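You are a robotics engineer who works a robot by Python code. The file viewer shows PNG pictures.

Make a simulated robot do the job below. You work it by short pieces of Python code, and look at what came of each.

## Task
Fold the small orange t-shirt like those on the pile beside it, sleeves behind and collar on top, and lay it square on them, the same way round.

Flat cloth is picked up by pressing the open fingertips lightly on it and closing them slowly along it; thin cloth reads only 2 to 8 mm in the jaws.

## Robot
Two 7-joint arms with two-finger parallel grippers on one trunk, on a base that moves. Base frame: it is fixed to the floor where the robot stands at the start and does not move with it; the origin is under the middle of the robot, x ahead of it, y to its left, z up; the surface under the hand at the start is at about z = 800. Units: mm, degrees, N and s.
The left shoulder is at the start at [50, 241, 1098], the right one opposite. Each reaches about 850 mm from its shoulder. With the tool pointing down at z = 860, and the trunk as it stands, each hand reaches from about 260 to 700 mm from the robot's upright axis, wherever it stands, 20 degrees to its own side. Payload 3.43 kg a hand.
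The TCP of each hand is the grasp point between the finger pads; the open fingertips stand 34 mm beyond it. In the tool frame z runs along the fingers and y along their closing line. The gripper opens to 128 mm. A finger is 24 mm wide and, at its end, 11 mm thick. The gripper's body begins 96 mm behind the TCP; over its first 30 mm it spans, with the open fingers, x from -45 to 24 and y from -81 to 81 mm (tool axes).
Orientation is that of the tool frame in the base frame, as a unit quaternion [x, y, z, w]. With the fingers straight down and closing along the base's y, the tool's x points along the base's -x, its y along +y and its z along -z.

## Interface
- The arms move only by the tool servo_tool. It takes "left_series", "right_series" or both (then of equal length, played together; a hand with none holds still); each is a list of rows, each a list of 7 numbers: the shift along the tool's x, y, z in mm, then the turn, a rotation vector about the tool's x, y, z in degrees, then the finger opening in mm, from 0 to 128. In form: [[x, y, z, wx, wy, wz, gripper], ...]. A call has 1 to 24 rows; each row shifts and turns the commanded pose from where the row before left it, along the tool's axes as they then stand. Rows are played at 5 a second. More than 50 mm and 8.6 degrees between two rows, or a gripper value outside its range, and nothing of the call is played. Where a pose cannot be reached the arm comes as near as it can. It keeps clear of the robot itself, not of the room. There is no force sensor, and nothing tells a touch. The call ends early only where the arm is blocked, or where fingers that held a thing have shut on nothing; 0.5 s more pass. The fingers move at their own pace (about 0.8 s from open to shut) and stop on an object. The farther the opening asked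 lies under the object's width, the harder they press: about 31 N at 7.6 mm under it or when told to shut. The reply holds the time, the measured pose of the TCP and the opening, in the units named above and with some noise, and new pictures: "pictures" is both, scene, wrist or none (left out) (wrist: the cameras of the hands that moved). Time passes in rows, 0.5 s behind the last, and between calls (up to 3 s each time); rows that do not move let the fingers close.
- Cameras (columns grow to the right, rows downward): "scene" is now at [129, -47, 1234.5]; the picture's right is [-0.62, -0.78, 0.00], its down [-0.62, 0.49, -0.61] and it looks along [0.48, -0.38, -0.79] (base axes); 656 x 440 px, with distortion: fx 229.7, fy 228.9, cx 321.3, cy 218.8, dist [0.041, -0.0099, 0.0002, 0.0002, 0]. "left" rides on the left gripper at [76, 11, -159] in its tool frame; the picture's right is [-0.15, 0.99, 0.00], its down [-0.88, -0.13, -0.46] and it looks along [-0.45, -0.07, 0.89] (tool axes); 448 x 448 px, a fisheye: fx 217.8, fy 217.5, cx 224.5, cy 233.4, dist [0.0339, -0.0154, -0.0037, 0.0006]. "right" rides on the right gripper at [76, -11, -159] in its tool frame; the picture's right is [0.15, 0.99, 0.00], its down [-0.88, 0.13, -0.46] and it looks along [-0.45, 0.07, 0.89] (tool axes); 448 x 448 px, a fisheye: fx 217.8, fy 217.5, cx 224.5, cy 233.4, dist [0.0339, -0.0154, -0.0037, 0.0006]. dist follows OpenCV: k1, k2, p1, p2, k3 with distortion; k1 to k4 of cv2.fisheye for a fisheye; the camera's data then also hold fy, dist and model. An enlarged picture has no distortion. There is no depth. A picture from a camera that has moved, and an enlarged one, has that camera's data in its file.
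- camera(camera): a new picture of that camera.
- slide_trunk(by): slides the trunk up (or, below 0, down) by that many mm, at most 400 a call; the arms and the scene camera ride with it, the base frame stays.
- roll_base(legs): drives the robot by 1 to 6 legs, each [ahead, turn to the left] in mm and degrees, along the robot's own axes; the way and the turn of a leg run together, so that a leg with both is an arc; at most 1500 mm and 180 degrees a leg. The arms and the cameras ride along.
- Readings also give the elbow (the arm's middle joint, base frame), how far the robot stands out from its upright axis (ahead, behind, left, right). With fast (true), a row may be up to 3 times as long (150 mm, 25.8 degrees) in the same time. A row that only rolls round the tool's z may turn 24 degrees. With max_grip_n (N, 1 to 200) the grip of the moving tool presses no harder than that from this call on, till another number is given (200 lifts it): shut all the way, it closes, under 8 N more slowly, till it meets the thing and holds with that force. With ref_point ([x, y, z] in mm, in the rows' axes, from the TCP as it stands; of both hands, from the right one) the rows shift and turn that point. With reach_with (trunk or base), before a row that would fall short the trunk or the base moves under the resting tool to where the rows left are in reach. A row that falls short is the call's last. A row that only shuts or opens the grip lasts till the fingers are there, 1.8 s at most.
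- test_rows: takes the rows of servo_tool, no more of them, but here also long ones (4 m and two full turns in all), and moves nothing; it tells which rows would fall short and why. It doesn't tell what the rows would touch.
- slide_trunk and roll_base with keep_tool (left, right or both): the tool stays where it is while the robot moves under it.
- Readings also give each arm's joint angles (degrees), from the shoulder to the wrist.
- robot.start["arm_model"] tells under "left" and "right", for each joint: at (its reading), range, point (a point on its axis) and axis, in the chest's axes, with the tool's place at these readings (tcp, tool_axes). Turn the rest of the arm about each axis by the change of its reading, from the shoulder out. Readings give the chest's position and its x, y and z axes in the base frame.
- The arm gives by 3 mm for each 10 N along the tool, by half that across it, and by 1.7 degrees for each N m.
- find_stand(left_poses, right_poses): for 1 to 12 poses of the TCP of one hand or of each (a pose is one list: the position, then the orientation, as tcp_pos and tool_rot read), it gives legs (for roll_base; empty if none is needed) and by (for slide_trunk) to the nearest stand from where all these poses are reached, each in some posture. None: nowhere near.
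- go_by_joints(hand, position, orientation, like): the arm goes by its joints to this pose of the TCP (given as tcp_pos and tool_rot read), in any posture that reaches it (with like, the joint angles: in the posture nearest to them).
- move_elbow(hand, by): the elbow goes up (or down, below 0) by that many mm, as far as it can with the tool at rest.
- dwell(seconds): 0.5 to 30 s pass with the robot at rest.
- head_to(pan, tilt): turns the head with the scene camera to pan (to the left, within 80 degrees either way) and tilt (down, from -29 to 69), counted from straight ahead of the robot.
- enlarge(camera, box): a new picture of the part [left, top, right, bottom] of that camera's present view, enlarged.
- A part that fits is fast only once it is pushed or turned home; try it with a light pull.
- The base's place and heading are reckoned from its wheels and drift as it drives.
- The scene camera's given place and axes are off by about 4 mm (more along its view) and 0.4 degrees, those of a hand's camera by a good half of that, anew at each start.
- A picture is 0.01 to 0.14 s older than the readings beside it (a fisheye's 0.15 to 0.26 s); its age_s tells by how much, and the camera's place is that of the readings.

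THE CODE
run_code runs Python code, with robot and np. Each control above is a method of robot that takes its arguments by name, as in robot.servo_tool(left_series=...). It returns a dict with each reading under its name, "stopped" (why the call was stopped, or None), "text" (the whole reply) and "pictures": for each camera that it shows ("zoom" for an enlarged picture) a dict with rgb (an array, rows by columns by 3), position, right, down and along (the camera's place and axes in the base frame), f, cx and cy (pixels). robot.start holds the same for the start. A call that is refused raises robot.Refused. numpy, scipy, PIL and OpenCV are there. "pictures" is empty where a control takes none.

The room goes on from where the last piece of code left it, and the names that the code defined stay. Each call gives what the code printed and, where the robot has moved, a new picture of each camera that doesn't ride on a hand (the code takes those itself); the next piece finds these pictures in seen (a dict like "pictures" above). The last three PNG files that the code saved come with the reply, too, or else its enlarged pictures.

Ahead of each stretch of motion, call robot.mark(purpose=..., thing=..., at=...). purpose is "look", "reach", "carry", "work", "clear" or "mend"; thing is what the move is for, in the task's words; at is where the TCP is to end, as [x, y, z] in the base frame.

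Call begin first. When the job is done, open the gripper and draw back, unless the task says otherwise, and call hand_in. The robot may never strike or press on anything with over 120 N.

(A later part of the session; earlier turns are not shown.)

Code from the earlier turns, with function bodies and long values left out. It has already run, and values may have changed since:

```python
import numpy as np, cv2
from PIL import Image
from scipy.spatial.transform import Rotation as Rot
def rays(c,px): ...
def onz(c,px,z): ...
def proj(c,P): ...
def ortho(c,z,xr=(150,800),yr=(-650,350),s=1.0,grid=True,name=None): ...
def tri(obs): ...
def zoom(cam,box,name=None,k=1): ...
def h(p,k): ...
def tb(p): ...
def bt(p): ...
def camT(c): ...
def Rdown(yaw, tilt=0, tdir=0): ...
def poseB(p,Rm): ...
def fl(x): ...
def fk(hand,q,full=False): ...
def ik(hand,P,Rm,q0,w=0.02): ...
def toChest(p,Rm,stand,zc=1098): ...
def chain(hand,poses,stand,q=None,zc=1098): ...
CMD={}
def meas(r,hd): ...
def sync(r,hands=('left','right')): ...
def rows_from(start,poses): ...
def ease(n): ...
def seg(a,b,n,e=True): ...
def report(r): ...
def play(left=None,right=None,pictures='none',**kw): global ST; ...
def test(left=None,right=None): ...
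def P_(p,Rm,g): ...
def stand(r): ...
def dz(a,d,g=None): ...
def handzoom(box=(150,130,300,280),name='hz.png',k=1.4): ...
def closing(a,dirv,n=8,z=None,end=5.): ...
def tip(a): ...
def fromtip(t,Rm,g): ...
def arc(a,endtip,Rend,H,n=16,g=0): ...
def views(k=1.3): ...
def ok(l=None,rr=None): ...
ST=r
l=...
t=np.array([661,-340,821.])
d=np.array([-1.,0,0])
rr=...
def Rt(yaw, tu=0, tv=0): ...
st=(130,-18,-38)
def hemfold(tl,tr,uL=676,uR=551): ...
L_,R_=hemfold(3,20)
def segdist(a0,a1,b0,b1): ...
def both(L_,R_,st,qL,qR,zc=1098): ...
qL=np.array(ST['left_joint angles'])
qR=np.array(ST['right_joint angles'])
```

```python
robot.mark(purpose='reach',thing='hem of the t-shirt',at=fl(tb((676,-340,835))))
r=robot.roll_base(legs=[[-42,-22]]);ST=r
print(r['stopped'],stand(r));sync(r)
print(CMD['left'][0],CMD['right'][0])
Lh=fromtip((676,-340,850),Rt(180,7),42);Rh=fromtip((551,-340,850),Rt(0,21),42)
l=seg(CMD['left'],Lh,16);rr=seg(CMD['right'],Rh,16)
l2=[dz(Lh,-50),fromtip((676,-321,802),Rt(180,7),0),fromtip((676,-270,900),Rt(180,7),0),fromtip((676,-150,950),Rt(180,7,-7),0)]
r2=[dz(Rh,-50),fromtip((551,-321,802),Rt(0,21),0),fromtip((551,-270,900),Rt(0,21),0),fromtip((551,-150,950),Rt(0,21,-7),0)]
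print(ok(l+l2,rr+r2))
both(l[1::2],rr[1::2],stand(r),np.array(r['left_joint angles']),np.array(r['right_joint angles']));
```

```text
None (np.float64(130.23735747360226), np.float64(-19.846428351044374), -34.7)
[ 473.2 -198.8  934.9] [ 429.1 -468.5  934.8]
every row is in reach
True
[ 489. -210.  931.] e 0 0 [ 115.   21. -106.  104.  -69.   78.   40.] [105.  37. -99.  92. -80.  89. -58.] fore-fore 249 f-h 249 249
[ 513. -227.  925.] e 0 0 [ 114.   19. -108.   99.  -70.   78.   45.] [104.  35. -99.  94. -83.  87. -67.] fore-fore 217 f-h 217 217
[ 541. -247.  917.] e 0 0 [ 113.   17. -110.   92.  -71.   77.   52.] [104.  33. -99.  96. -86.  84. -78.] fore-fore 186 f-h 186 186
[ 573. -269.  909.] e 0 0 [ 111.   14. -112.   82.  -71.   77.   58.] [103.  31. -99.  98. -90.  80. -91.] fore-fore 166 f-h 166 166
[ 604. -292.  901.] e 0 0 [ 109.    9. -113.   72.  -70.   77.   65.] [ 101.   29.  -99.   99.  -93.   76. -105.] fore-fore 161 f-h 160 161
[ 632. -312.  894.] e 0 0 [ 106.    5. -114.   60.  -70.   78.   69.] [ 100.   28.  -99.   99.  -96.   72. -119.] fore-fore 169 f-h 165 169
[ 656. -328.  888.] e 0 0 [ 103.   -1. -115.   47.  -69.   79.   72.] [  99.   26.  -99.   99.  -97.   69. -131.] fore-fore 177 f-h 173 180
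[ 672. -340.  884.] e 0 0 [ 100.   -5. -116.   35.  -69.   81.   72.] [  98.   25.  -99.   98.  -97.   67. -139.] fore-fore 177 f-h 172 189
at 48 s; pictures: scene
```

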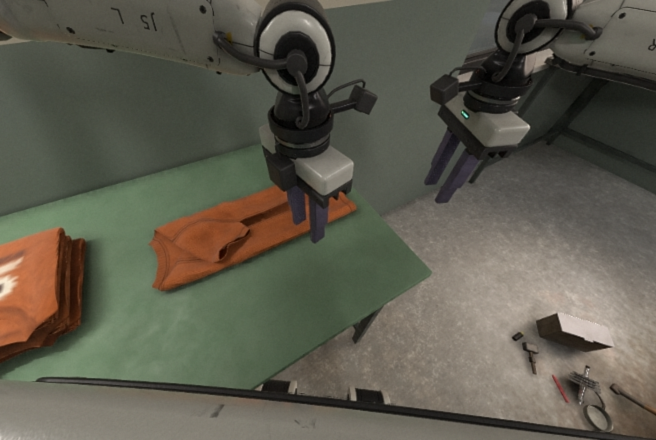

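```python
from scipy.spatial import cKDTree
def box(x,y,z,st=10):
    g=np.stack(np.meshgrid(*[np.linspace(a,b,max(2,int((b-a)/st)+1)) for a,b in (x,y,z)]),-1).reshape(-1,3);return g
def gm(hd):
    s=1 if hd=='left' else -1
    return np.vstack([box((-45,24),(-81,81),(-126,-96)),box((-30,30),(-75,75),(-170,-126)),box((-65,-25),(-25,25),(-170,-105)),box((-40,40),(-40,40),(-290,-170)),box((20,100),(s*11-20,s*11+20),(-200,-150)),box((-12,12),(-40,40),(-96,34))])
GM={hd:gm(hd) for hd in ('left','right')}
def gap(a,b):
    return cKDTree(GM['left']@a[1].T+a[0]).query(GM['right']@b[1].T+b[0])[0].min()
print([round(gap(a,b)) for a,b in zip(l,rr)])
def seg2(a,b,n,fp,fr):
    out=[];rv=Rot.from_matrix(a[1].T@b[1]).as_rotvec()
    for s in np.arange(1,n+1)/n:
        f=np.array(fp(s))*np.ones(3)
        out.append((a[0]+(b[0]-a[0])*f,a[1]@Rot.from_rotvec(rv*fr(s)).as_matrix(),a[2]+(b[2]-a[2])*s))
    return out
sm=lambda s,a=0,b=1:(lambda t:0.5*t+0.25*(1-np.cos(np.pi*t)))(np.clip((s-a)/(b-a),0,1))
l=seg2(CMD['left'],Lh,17,lambda s:(sm(s,0,.75),sm(s,.15,1),sm(s)),lambda s:sm(s,0,.85))
rr=seg2(CMD['right'],Rh,17,lambda s:(sm(s,.15,1),sm(s,.1,1),sm(s)),lambda s:min(s/.85,1))
g=[round(gap(a,b)) for a,b in zip(l,rr)];print(g)
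if min(g)>20 and ok(l,rr):
    r=play(l,rr)
    a,b=views()
    a_=ortho(camT(a),806,xr=(480,760),yr=(-420,-150),s=2.5);b_=ortho(camT(b),806,xr=(480,760),yr=(-420,-150),s=2.5)
    Image.fromarray(np.hstack([a_,b_])).save('o.png')
```

```text
[59, 49, 54, 48, 39, 46, 15, 3, 3, 2, 6, 4, 16, 17, 25, 30]
[69, 79, 97, 93, 101, 79, 66, 55, 42, 24, 40, 43, 53, 44, 40, 34, 30]
every row is in reach
t 51.5 stopped None chest [ 130.2  -19.7 1098.4]
left [ 671.8 -339.8  883.6] err [-0.   0.2 -0.1] ang 0.1 grip 42.7 [ 100.   -5. -114.   35.  -71.   82.   72.]
right [ 538.3 -340.   881.8] err [-0.6  0.   0.1] ang 0.1 grip 40.2 [  97.   26.  -98.   98.  -98.   68. -140.]
at 51 s; pictures: scene, hands.png, o.png
```

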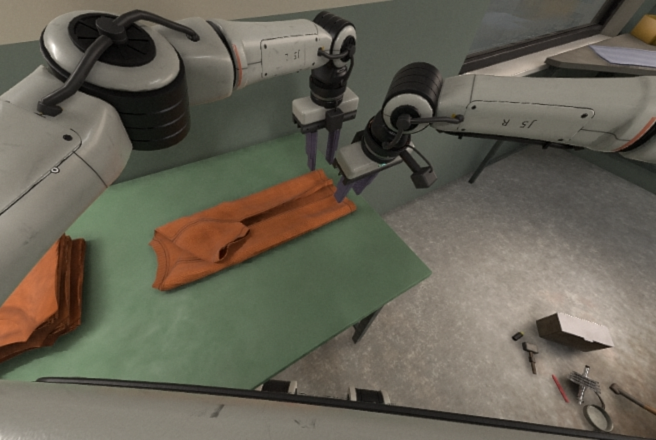

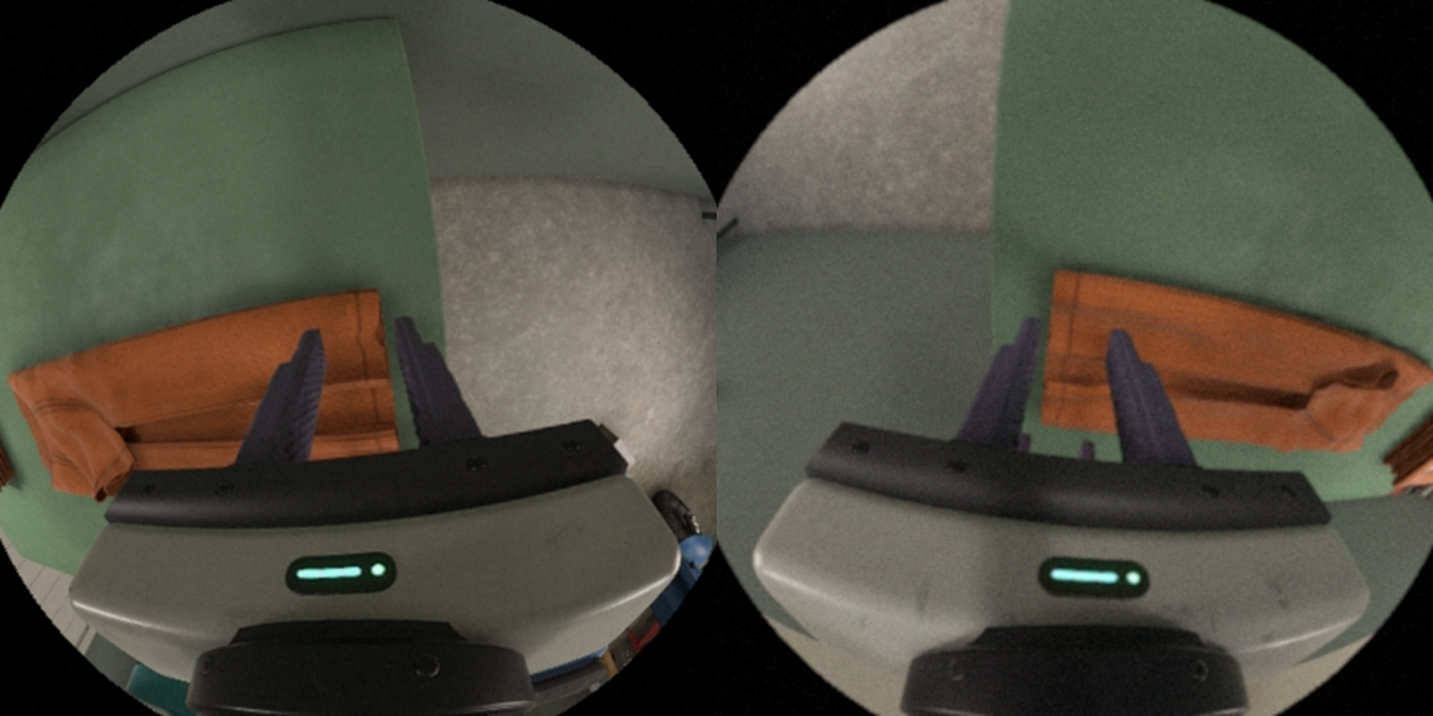

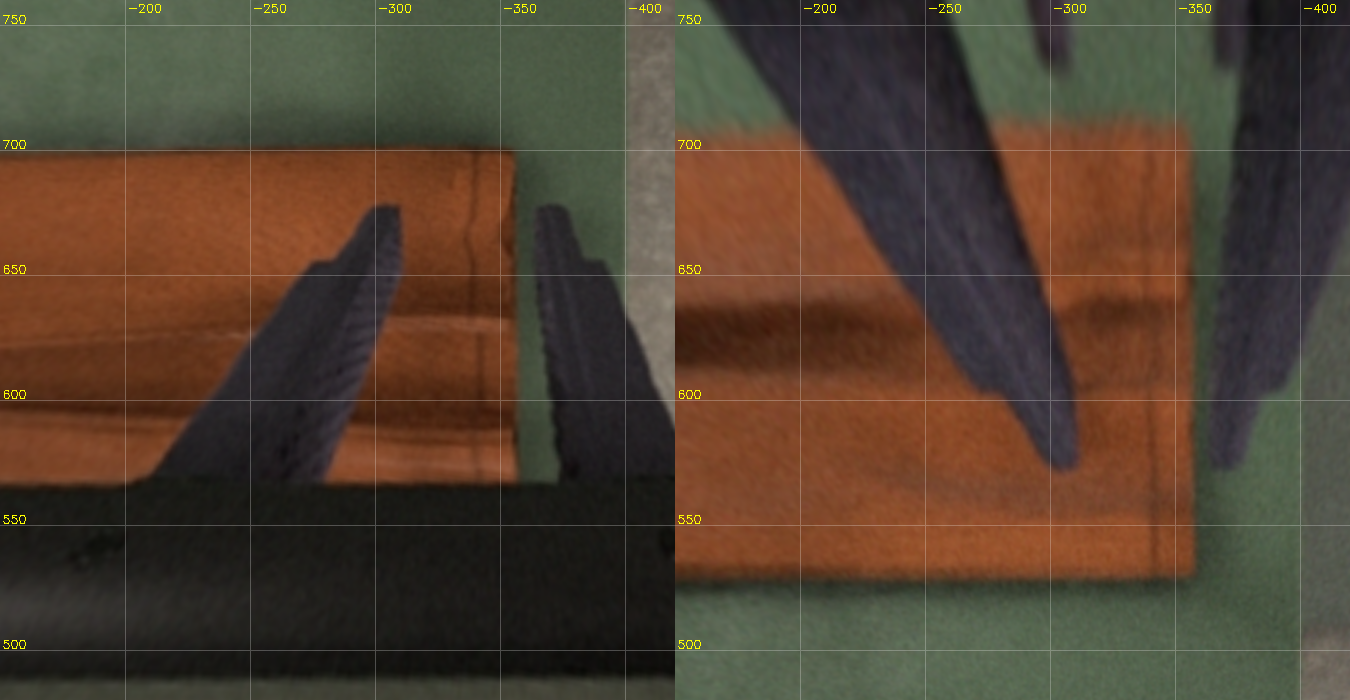

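```python
La=fromtip((676,-340,800.5),Rt(180,7,4),43);Ra=fromtip((553,-340,802.5),Rt(0,21,4),43)
l=seg(CMD['left'],La,5)+closing(La,[0,1,0],end=7);rr=seg(CMD['right'],Ra,5)+closing(Ra,[0,1,0],end=7)
if ok(l,rr):
    r=play(l,rr);handzoom()
    zoom('scene',[270,140,390,230],'z.png',1.5)
```

```text
every row is in reach
t 55.4 stopped None chest [ 129.3  -19.4 1098.1]
left [ 671.  -325.1  838.3] err [-0.9 -0.8  4.1] ang 0.5 grip 6.6 [  96.   -6. -118.   35.  -70.   80.   73.]
right [ 541.  -325.3  839.2] err [ 0.2 -1.   5. ] ang 0.6 grip 5.6 [  93.   25. -100.   97. -100.   61. -138.]
at 55 s; pictures: scene, hz.png, z.png
```

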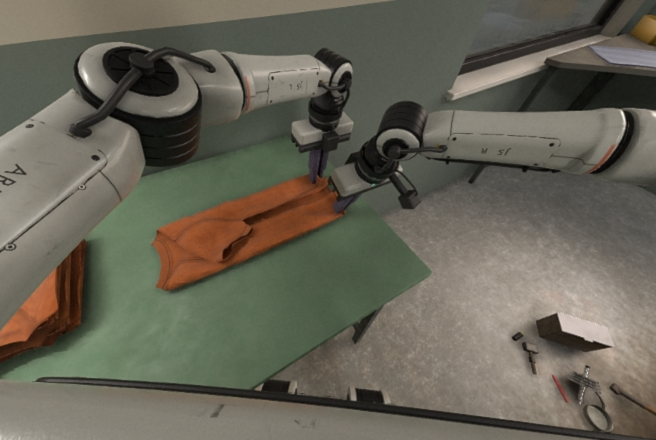

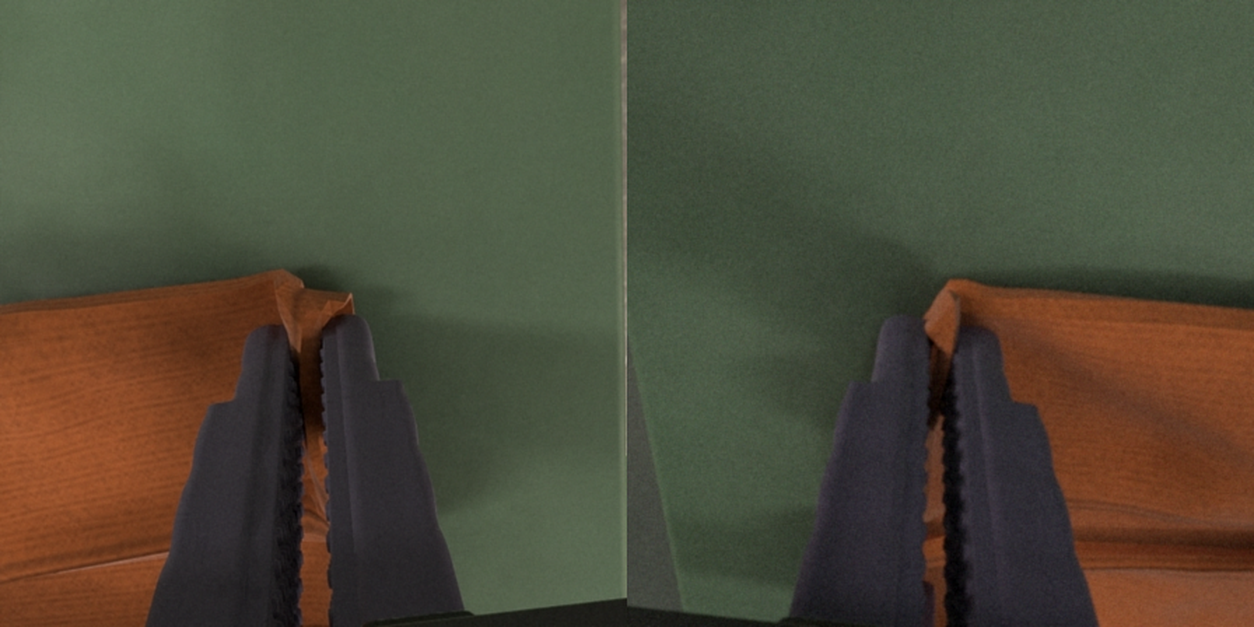

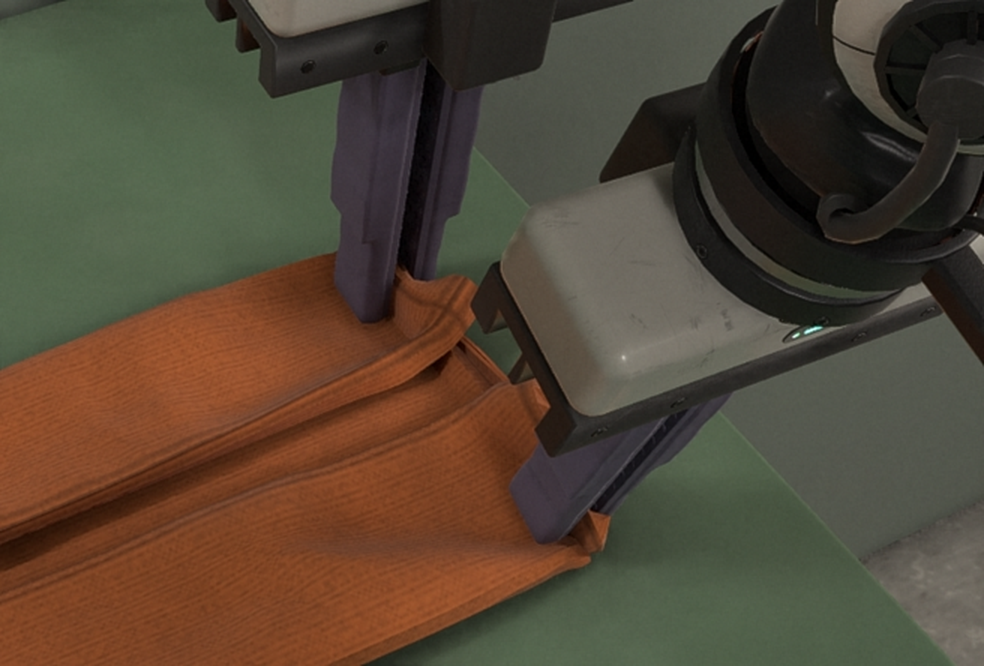

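```python
def hem_pose(th,u,yaw,tu,vend=40,zend=833,H=135):
    f=(1-np.cos(th))/2
    return fromtip((u,-322+(vend+322)*f,803+(zend-803)*f+H*np.sin(th)),Rt(yaw,tu,4-19*th/np.pi),0)
ths=ease(11)*np.radians(88)
l=[hem_pose(t,676,180,7) for t in ths];rr=[hem_pose(t,553,0,21) for t in ths]
if ok(l,rr):
    robot.mark(purpose='work',thing='hem of the t-shirt, folded up to the collar',at=fl(tb(hem_pose(np.pi,676,180,7)[0])))
    r=play(l,rr);a,b=views()
    zoom('scene',[130,100,390,310],'z.png',1.5)
```

```text
every row is in reach
t 58.1 stopped None chest [ 130.3  -19.8 1098.3]
left [ 671.6 -143.9  986.3] err [-0.2  0.3  0.3] ang 0.4 grip 6.6 [ 124.   38. -116.   93.  -70.   79.   83.]
right [ 540.6 -143.6  983.5] err [-0.2  0.8 -0.5] ang 0.3 grip 4.9 [ 111.   -4.  -90.   92.  -90.   82. -118.]
at 58 s; pictures: scene, hands.png, z.png
```

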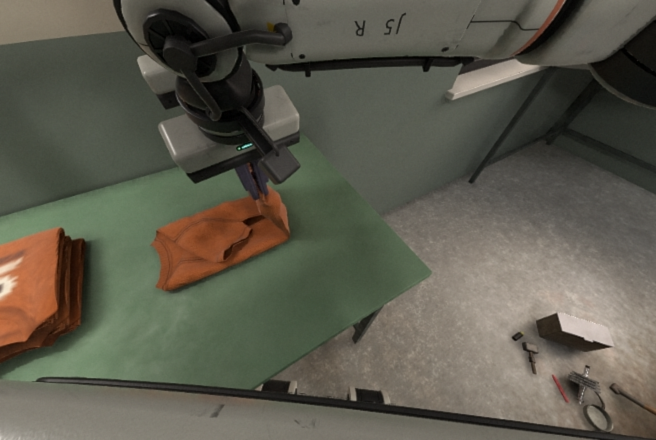

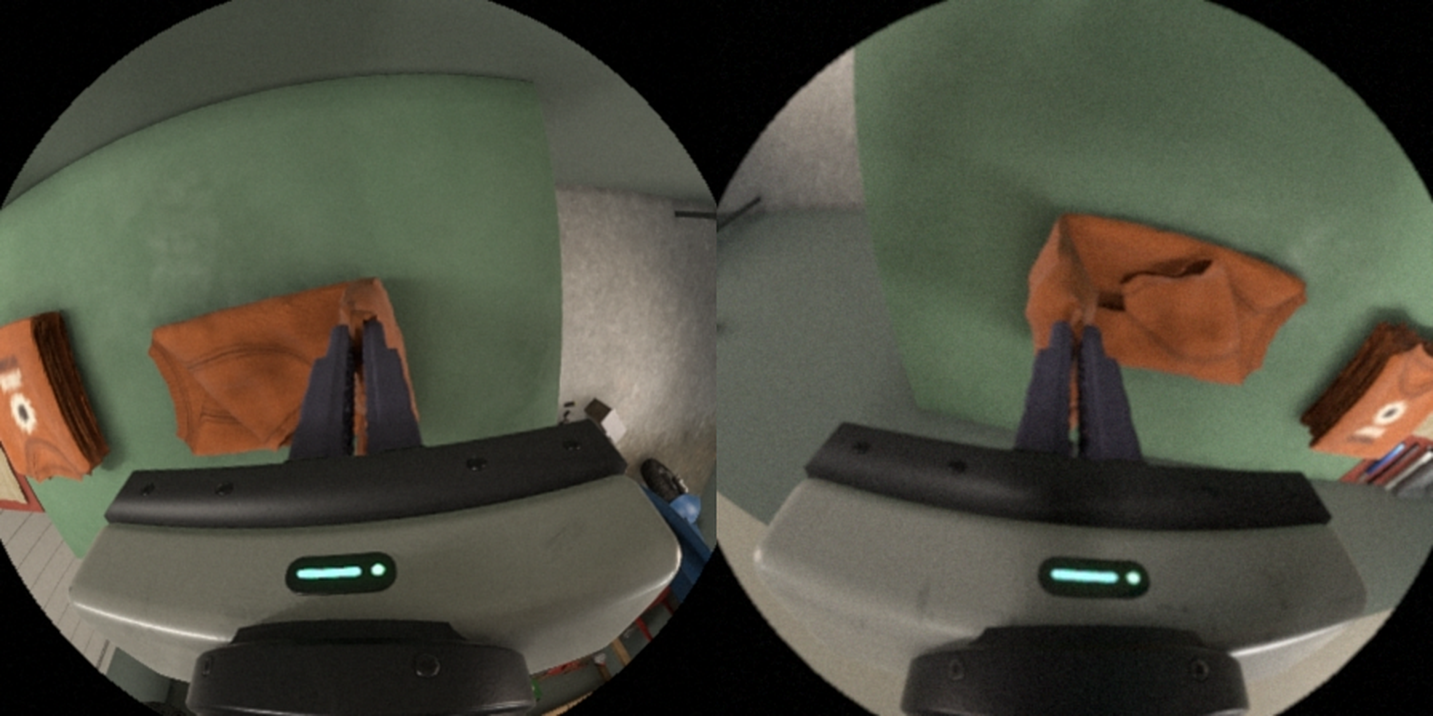

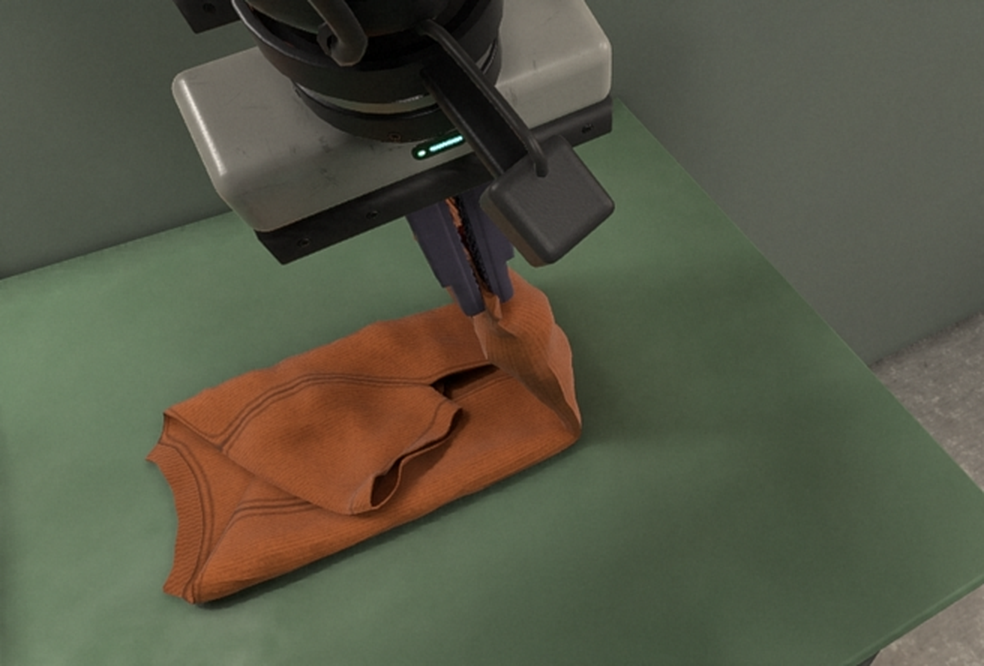

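```python
ths=np.radians(88)+ease(11)*np.radians(92)
l=[hem_pose(t,676,180,7) for t in ths];rr=[hem_pose(t,553,0,21) for t in ths]
qL=np.array(ST['left_joint angles']);qR=np.array(ST['right_joint angles'])
for hh in (-3,-6):
    print(hh);both([CMD['left']]+l[2::4],[CMD['right']]+rr[2::4],(130,-20,hh),qL,qR)
```

```text
-3
[ 672. -144.  986.] e 0 0 [ 112.  -12. -106.   46.  -64.   83.   58.] [115.  31. -95. 120. -89.  90. -96.] fore-fore 153 f-h 150 187
[672. -79. 984.] e 0 0 [ 114.    4. -106.   65.  -65.   78.   61.] [115.  17. -95. 112. -88.  91. -91.] fore-fore 158 f-h 157 187
[672.  22. 932.] e 0 0 [ 111.   24. -109.   85.  -70.   68.   59.] [110.  -6. -99.  95. -90.  91. -86.] fore-fore 157 f-h 157 187
[672.  49. 866.] e 0 0 [ 105.   30. -112.   89.  -74.   60.   57.] [ 104.  -15. -106.   87.  -94.   89.  -85.] fore-fore 158 f-h 158 187
-6
[ 672. -144.  986.] e 0 0 [ 112.   -6. -106.   52.  -65.   82.   62.] [115.  28. -95. 118. -89.  89. -98.] fore-fore 159 f-h 156 187
[672. -79. 984.] e 0 0 [ 114.    8. -107.   69.  -66.   78.   64.] [115.  14. -94. 110. -88.  90. -93.] fore-fore 163 f-h 161 187
[672.  22. 932.] e 0 0 [ 112.   29. -110.   88.  -71.   68.   61.] [110.  -9. -99.  92. -91.  90. -89.] fore-fore 160 f-h 160 187
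[672.  49. 866.] e 0 0 [ 106.   35. -113.   93.  -76.   59.   60.] [ 104.  -18. -106.   85.  -94.   88.  -87.] fore-fore 161 f-h 161 187
at 58 s; pictures: none, as the robot has not moved
```

```python
r=robot.roll_base(legs=[[0,31]],keep_tool='both');ST=r
print(r['stopped'],stand(r));report(r)
sync(r)
if not r['stopped'] and ok(l,rr):
    r=play(l,rr);a,b=views()
    Z=zoom('scene',[200,130,460,320],'z.png',1.5)
    a_=ortho(camT(a),810,xr=(480,760),yr=(-200,150),s=2);b_=ortho(camT(b),810,xr=(480,760),yr=(-200,150),s=2)
    Image.fromarray(np.hstack([a_,b_])).save('o.png')
```

```text
None (np.float64(130.21265757233), np.float64(-19.749526777903686), -3.8999999999999986)
t 63.3 stopped None chest [ 130.2  -19.7 1098.2]
left [ 671.7 -145.2  985.5] err [-0.2 -1.  -0.5] ang 0.1 grip 6.6 [ 111.  -10. -104.   47.  -67.   84.   60.]
right [ 539.7 -145.   983.1] err [-1.1 -0.6 -0.9] ang 0.3 grip 4.9 [115.  31. -95. 120. -89.  89. -96.]
every row is in reach
t 66.0 stopped None chest [ 130.1  -19.7 1099.2]
left [671.3  49.3 865.6] err [-0.5  0.6  0. ] ang 0.4 grip 6.6 [ 103.   33. -110.   90.  -77.   61.   58.]
right [540.7  48.5 864. ] err [-0.2  0.3  0.3] ang 0.3 grip 4.9 [ 104.  -15. -105.   87.  -95.   89.  -85.]
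at 66 s; pictures: scene, hands.png, z.png, o.png
```

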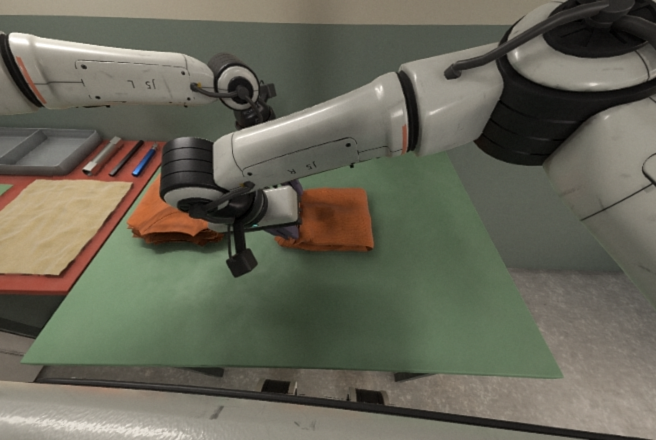

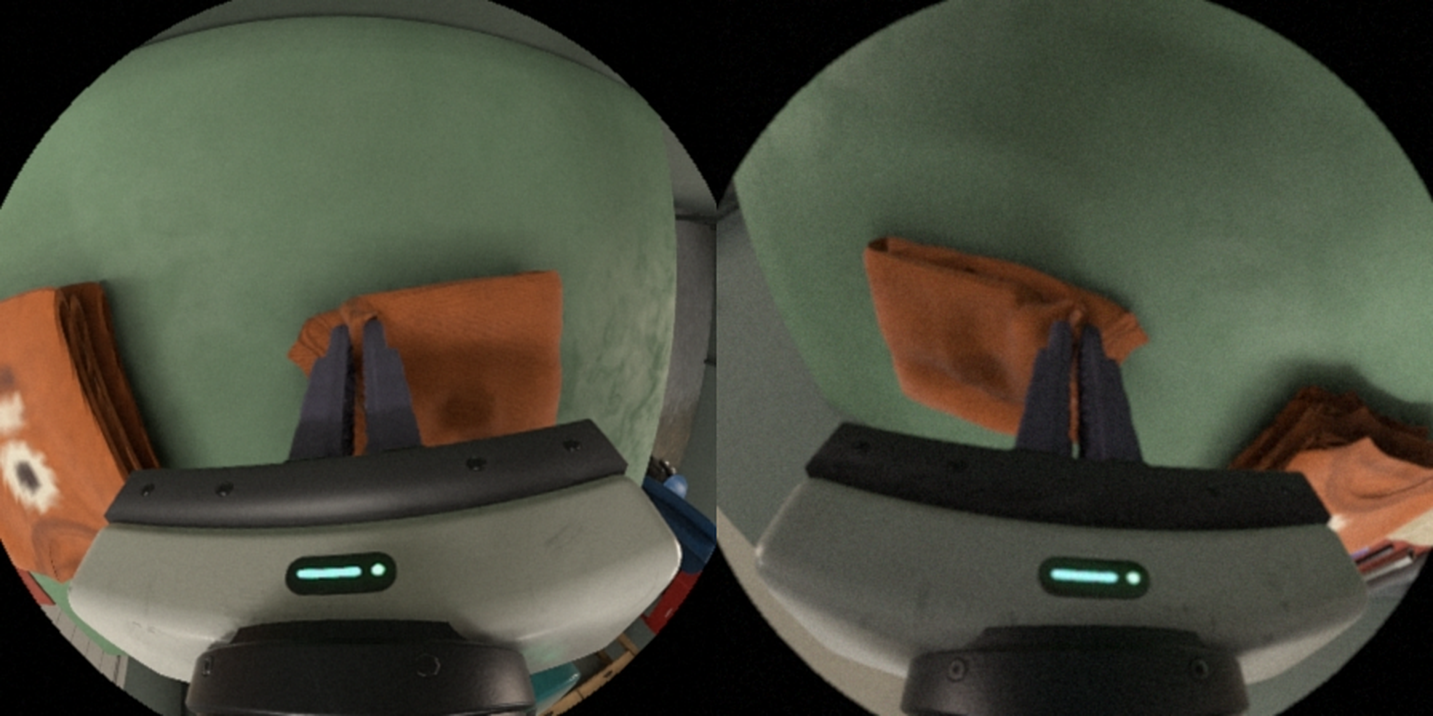

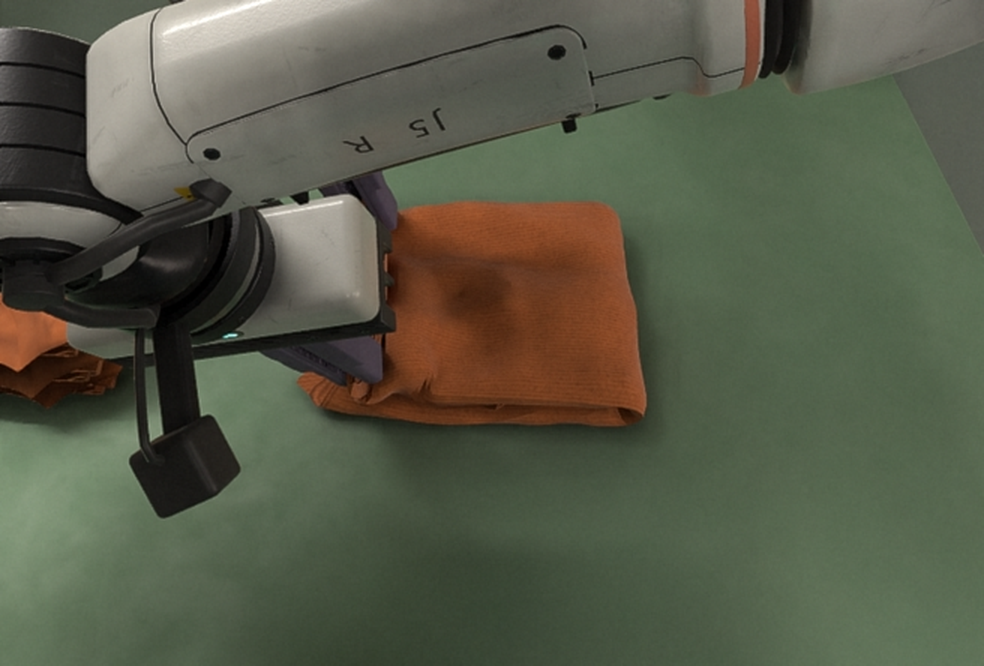

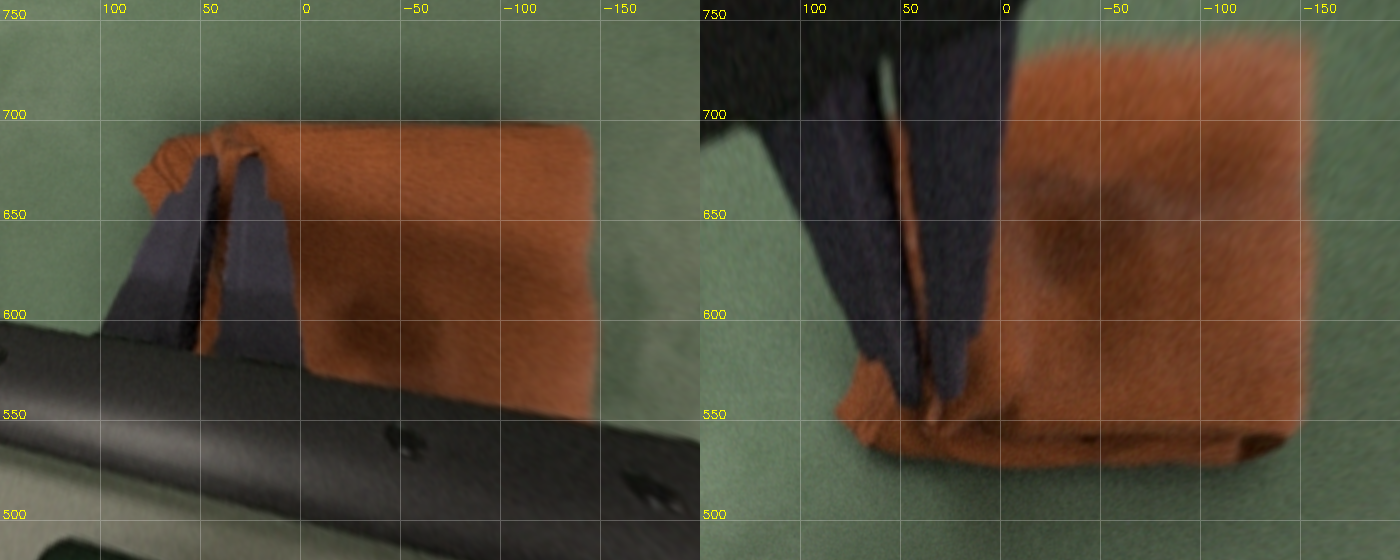

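```python
prof=[(38,829,-15,0),(37,828,-15,18),(40,827,-13,28),(47,827,-10,28),(58,827,-7,28),(70,828,-3,28),(80,832,0,28),(86,848,0,32),(88,875,0,40)]
l=[fromtip((676,v,z),Rt(180,7,tv),g) for v,z,tv,g in prof];rr=[fromtip((553,v,z),Rt(0,21,tv),g) for v,z,tv,g in prof]
Lx=P_((620,120,965),Rt(180,12),55);Rx=P_((575,-140,965),Rt(-95,5),55)
l+=seg2(l[-1],Lx,14,lambda s:(sm(s,.45,1),sm(s),sm(s,0,.6)),lambda s:sm(s,.4,1))
rr+=seg2(rr[-1],Rx,14,lambda s:(sm(s,.5,1),sm(s,0,.9),sm(s,0,.6)),lambda s:np.clip((s-.14)/.86,0,1))
g=[round(gap(a,b)) for a,b in zip(l,rr)];print(g)
if min(g)>20 and ok(l,rr):
    robot.mark(purpose='clear',thing='hem of the t-shirt',at=fl(tb(Lx[0])))
    r=play(l,rr);a,b=views()
    Z=zoom('scene',[220,150,420,290],'z.png',1.5)
    a_=ortho(camT(a),815,xr=(480,760),yr=(-200,150),s=2);b_=ortho(camT(b),815,xr=(480,760),yr=(-200,150),s=2)
    Image.fromarray(np.hstack([a_,b_])).save('o.png')
```

```text
[28, 28, 28, 28, 28, 28, 28, 28, 28, 28, 28, 24, 21, 14, 20, 25, 36, 44, 71, 79, 75, 81, 84]
at 66 s; pictures: none, as the robot has not moved
```

```python
l=[fromtip((676,v,z),Rt(180,7,tv),g) for v,z,tv,g in prof];rr=[fromtip((553,v,z),Rt(0,21,tv),g) for v,z,tv,g in prof]
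Lx=P_((620,120,965),Rt(180,12),55);Rx=P_((575,-140,965),Rt(-78,5),55)
l+=seg2(l[-1],Lx,14,lambda s:(sm(s,.45,1),sm(s),sm(s,0,.6)),lambda s:sm(s,.4,1))
rr+=seg2(rr[-1],Rx,14,lambda s:(sm(s,.5,1),sm(s,0,.9),sm(s,0,.6)),lambda s:np.clip((s-.3)/.7,0,1))
g=[round(gap(a,b)) for a,b in zip(l,rr)];print(g)
if min(g)>20 and ok(l,rr):
    robot.mark(purpose='clear',thing='hem of the t-shirt',at=fl(tb(Lx[0])))
    r=play(l,rr);a,b=views()
    Z=zoom('scene',[220,150,420,290],'z.png',1.5)
    a_=ortho(camT(a),815,xr=(480,760),yr=(-200,150),s=2);b_=ortho(camT(b),815,xr=(480,760),yr=(-200,150),s=2)
    Image.fromarray(np.hstack([a_,b_])).save('o.png')
```

```text
[28, 28, 28, 28, 28, 28, 28, 28, 28, 28, 28, 28, 34, 34, 33, 26, 36, 47, 58, 82, 94, 87, 86]
every row is in reach
t 71.2 stopped None chest [ 130.2  -19.7 1098.1]
left [619.7 119.8 964.9] err [-0.3 -0.2 -0.1] ang 0.2 grip 54.2 [ 121.   39. -112.  106.  -78.   78.   67.]
right [ 575.  -140.2  965. ] err [-0.  -0.2  0. ] ang 0.1 grip 54.9 [110.  28. -96. 100. -77.  88. -35.]
at 71 s; pictures: scene, hands.png, z.png, o.png
```

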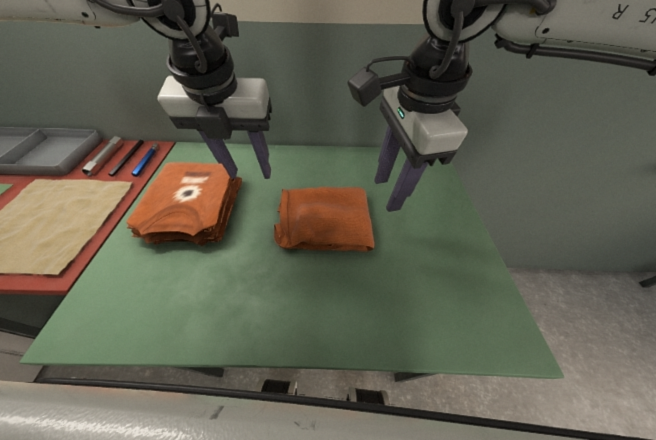

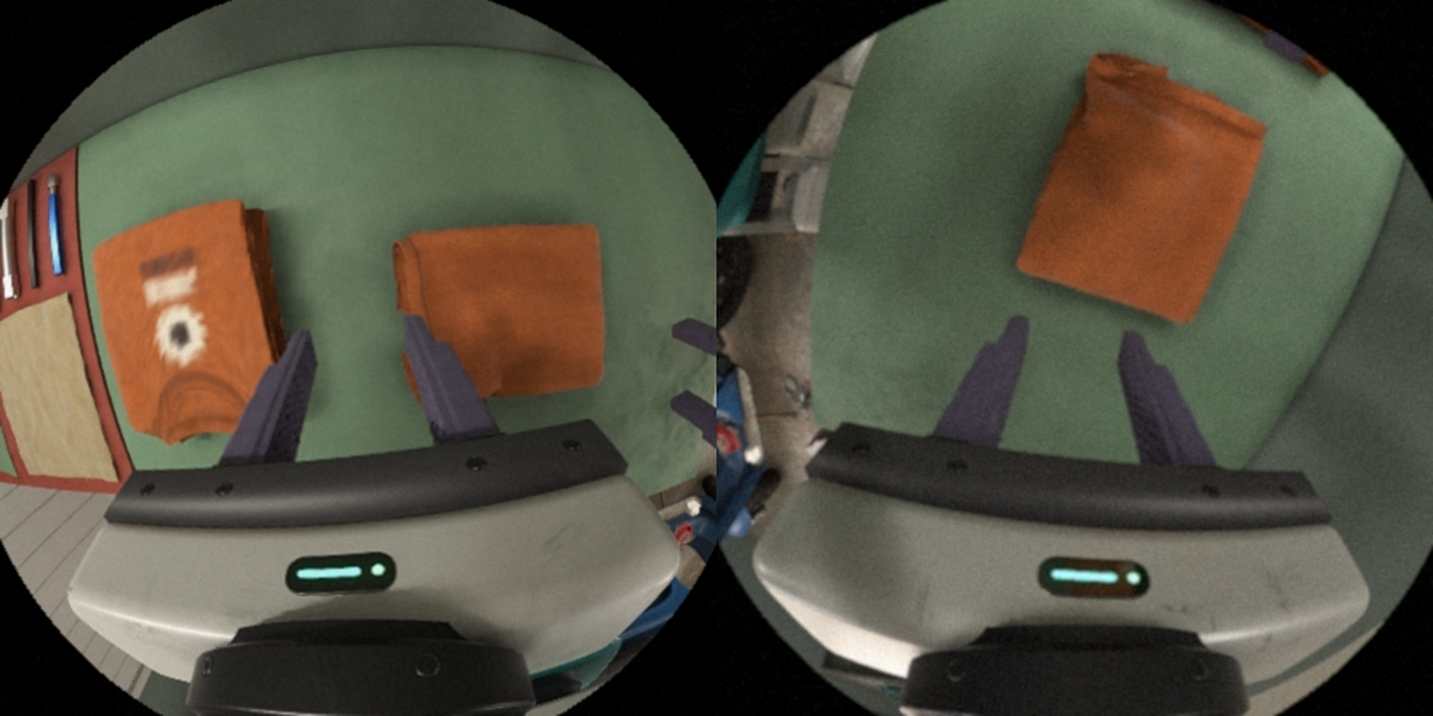

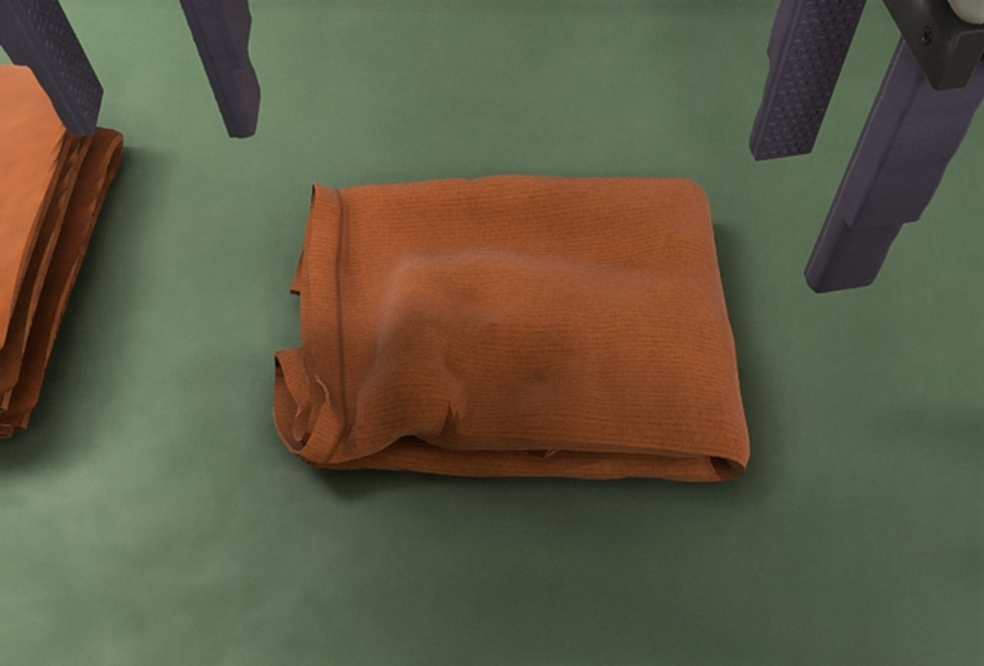

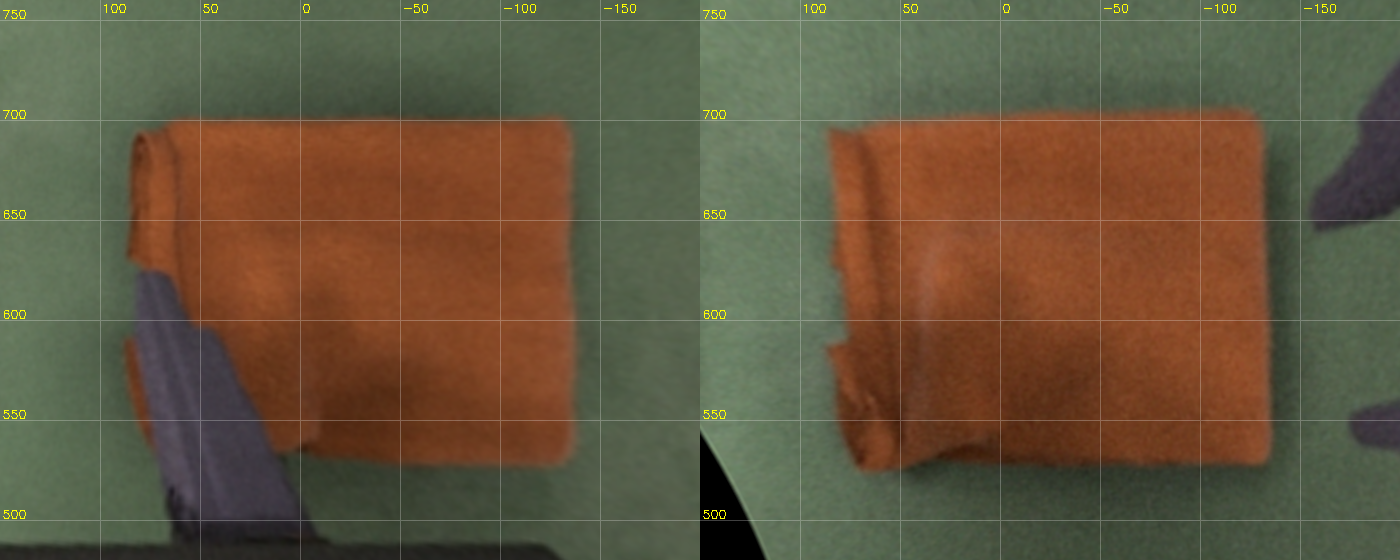

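```python
L5,R5,Z5=a,b,Z
z1=zoom('scene',[262,200,322,260],'z.png',1.6)
z2=zoom('left',[225,130,345,270],'lz.png',2)
z3=zoom('left',[45,110,205,290],'lp.png',2)
```

```text
at 71 s; pictures: z.png, lz.png, lp.png
```

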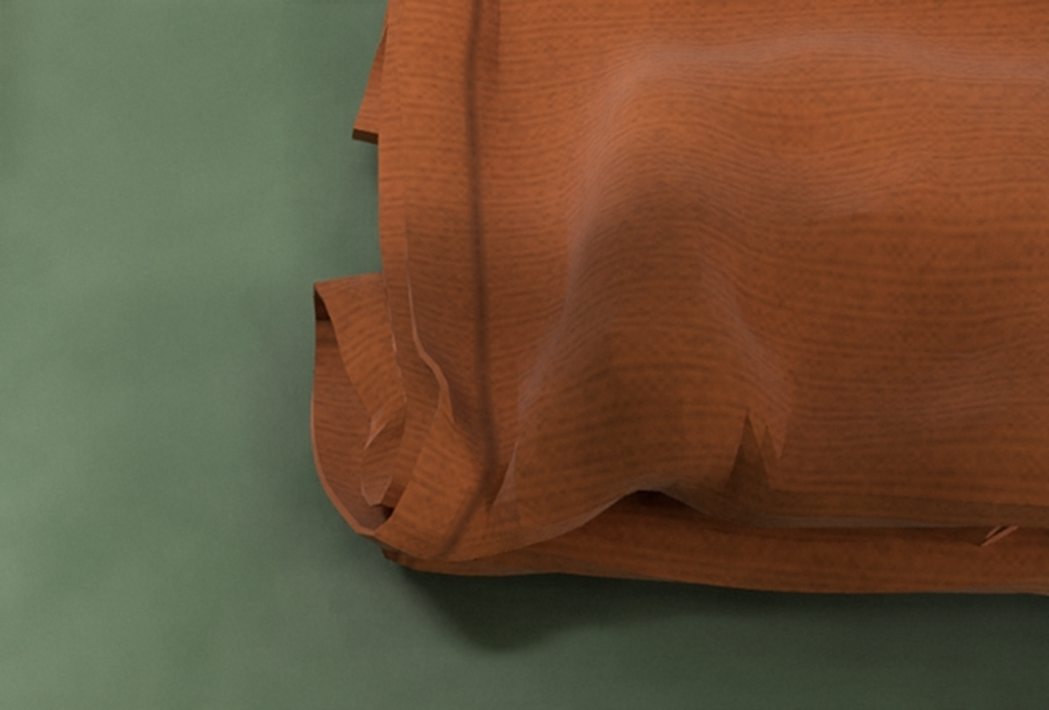

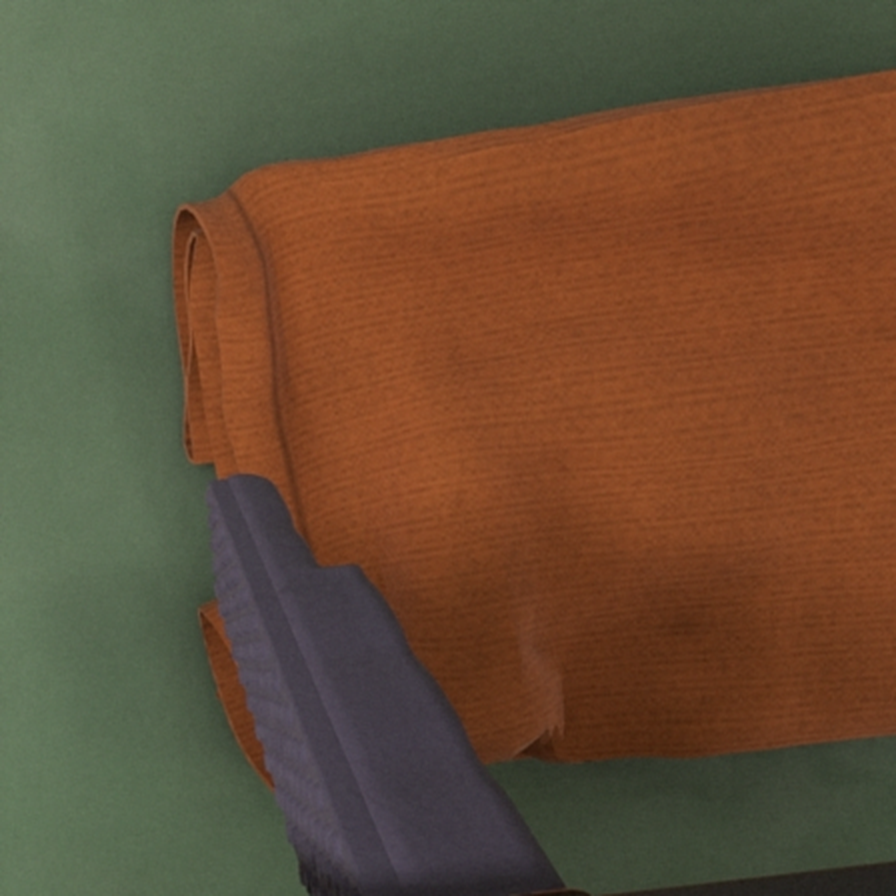

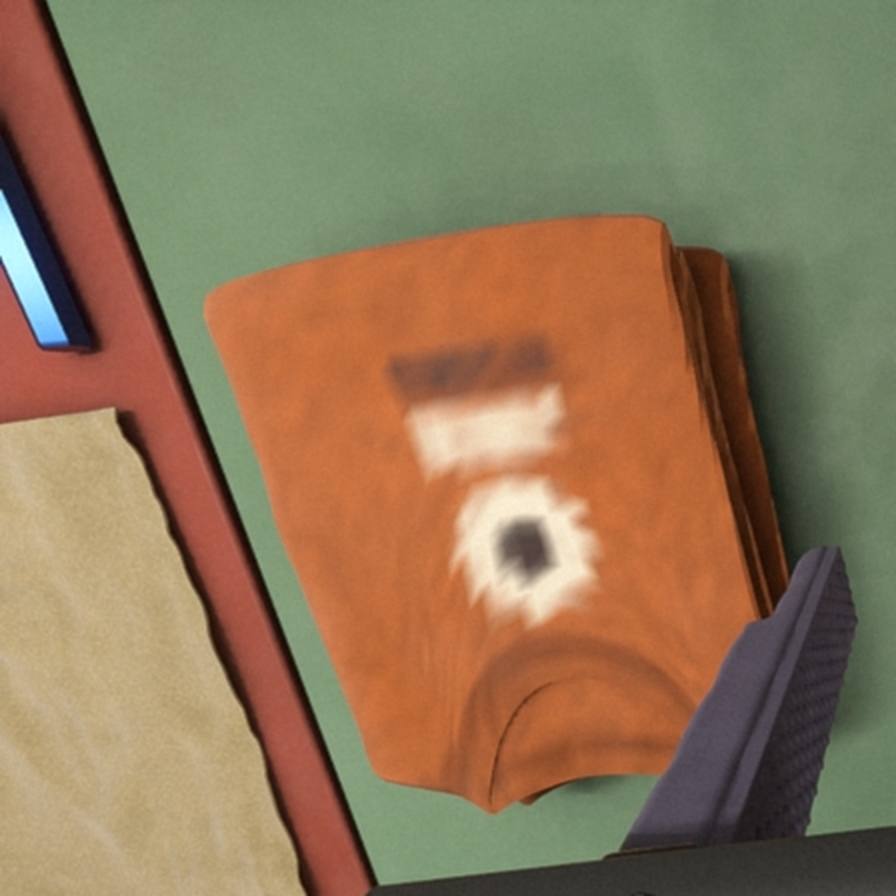

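```python
z4=zoom('scene',[115,150,255,260],'zp.png',1.5)
for nm,a_,b_ in [('flapN',(200,610),(316,286)),('flapF',(188,461),(353,134))]:
    P,e=tri([(z2,h(a_,2)),(z1,h(b_,1.6))]);print(nm,bt(P),e)
for zz in (852,858):
    a_=ortho(camT(z3),zz,xr=(490,790),yr=(160,420),s=2);b_=ortho(camT(z4),zz,xr=(490,790),yr=(160,420),s=2)
    Image.fromarray(np.hstack([a_,b_])).save('o%d.png'%zz)
```

```text
flapN [587.8  88.3 814.4] [array([-2.4,  1.2]), array([ 4.7, -1.1])]
flapF [628.7  87.  811.6] [array([-2.7,  1.4]), array([ 4.9, -1.3])]
at 71 s; pictures: zp.png, o852.png, o858.png
```

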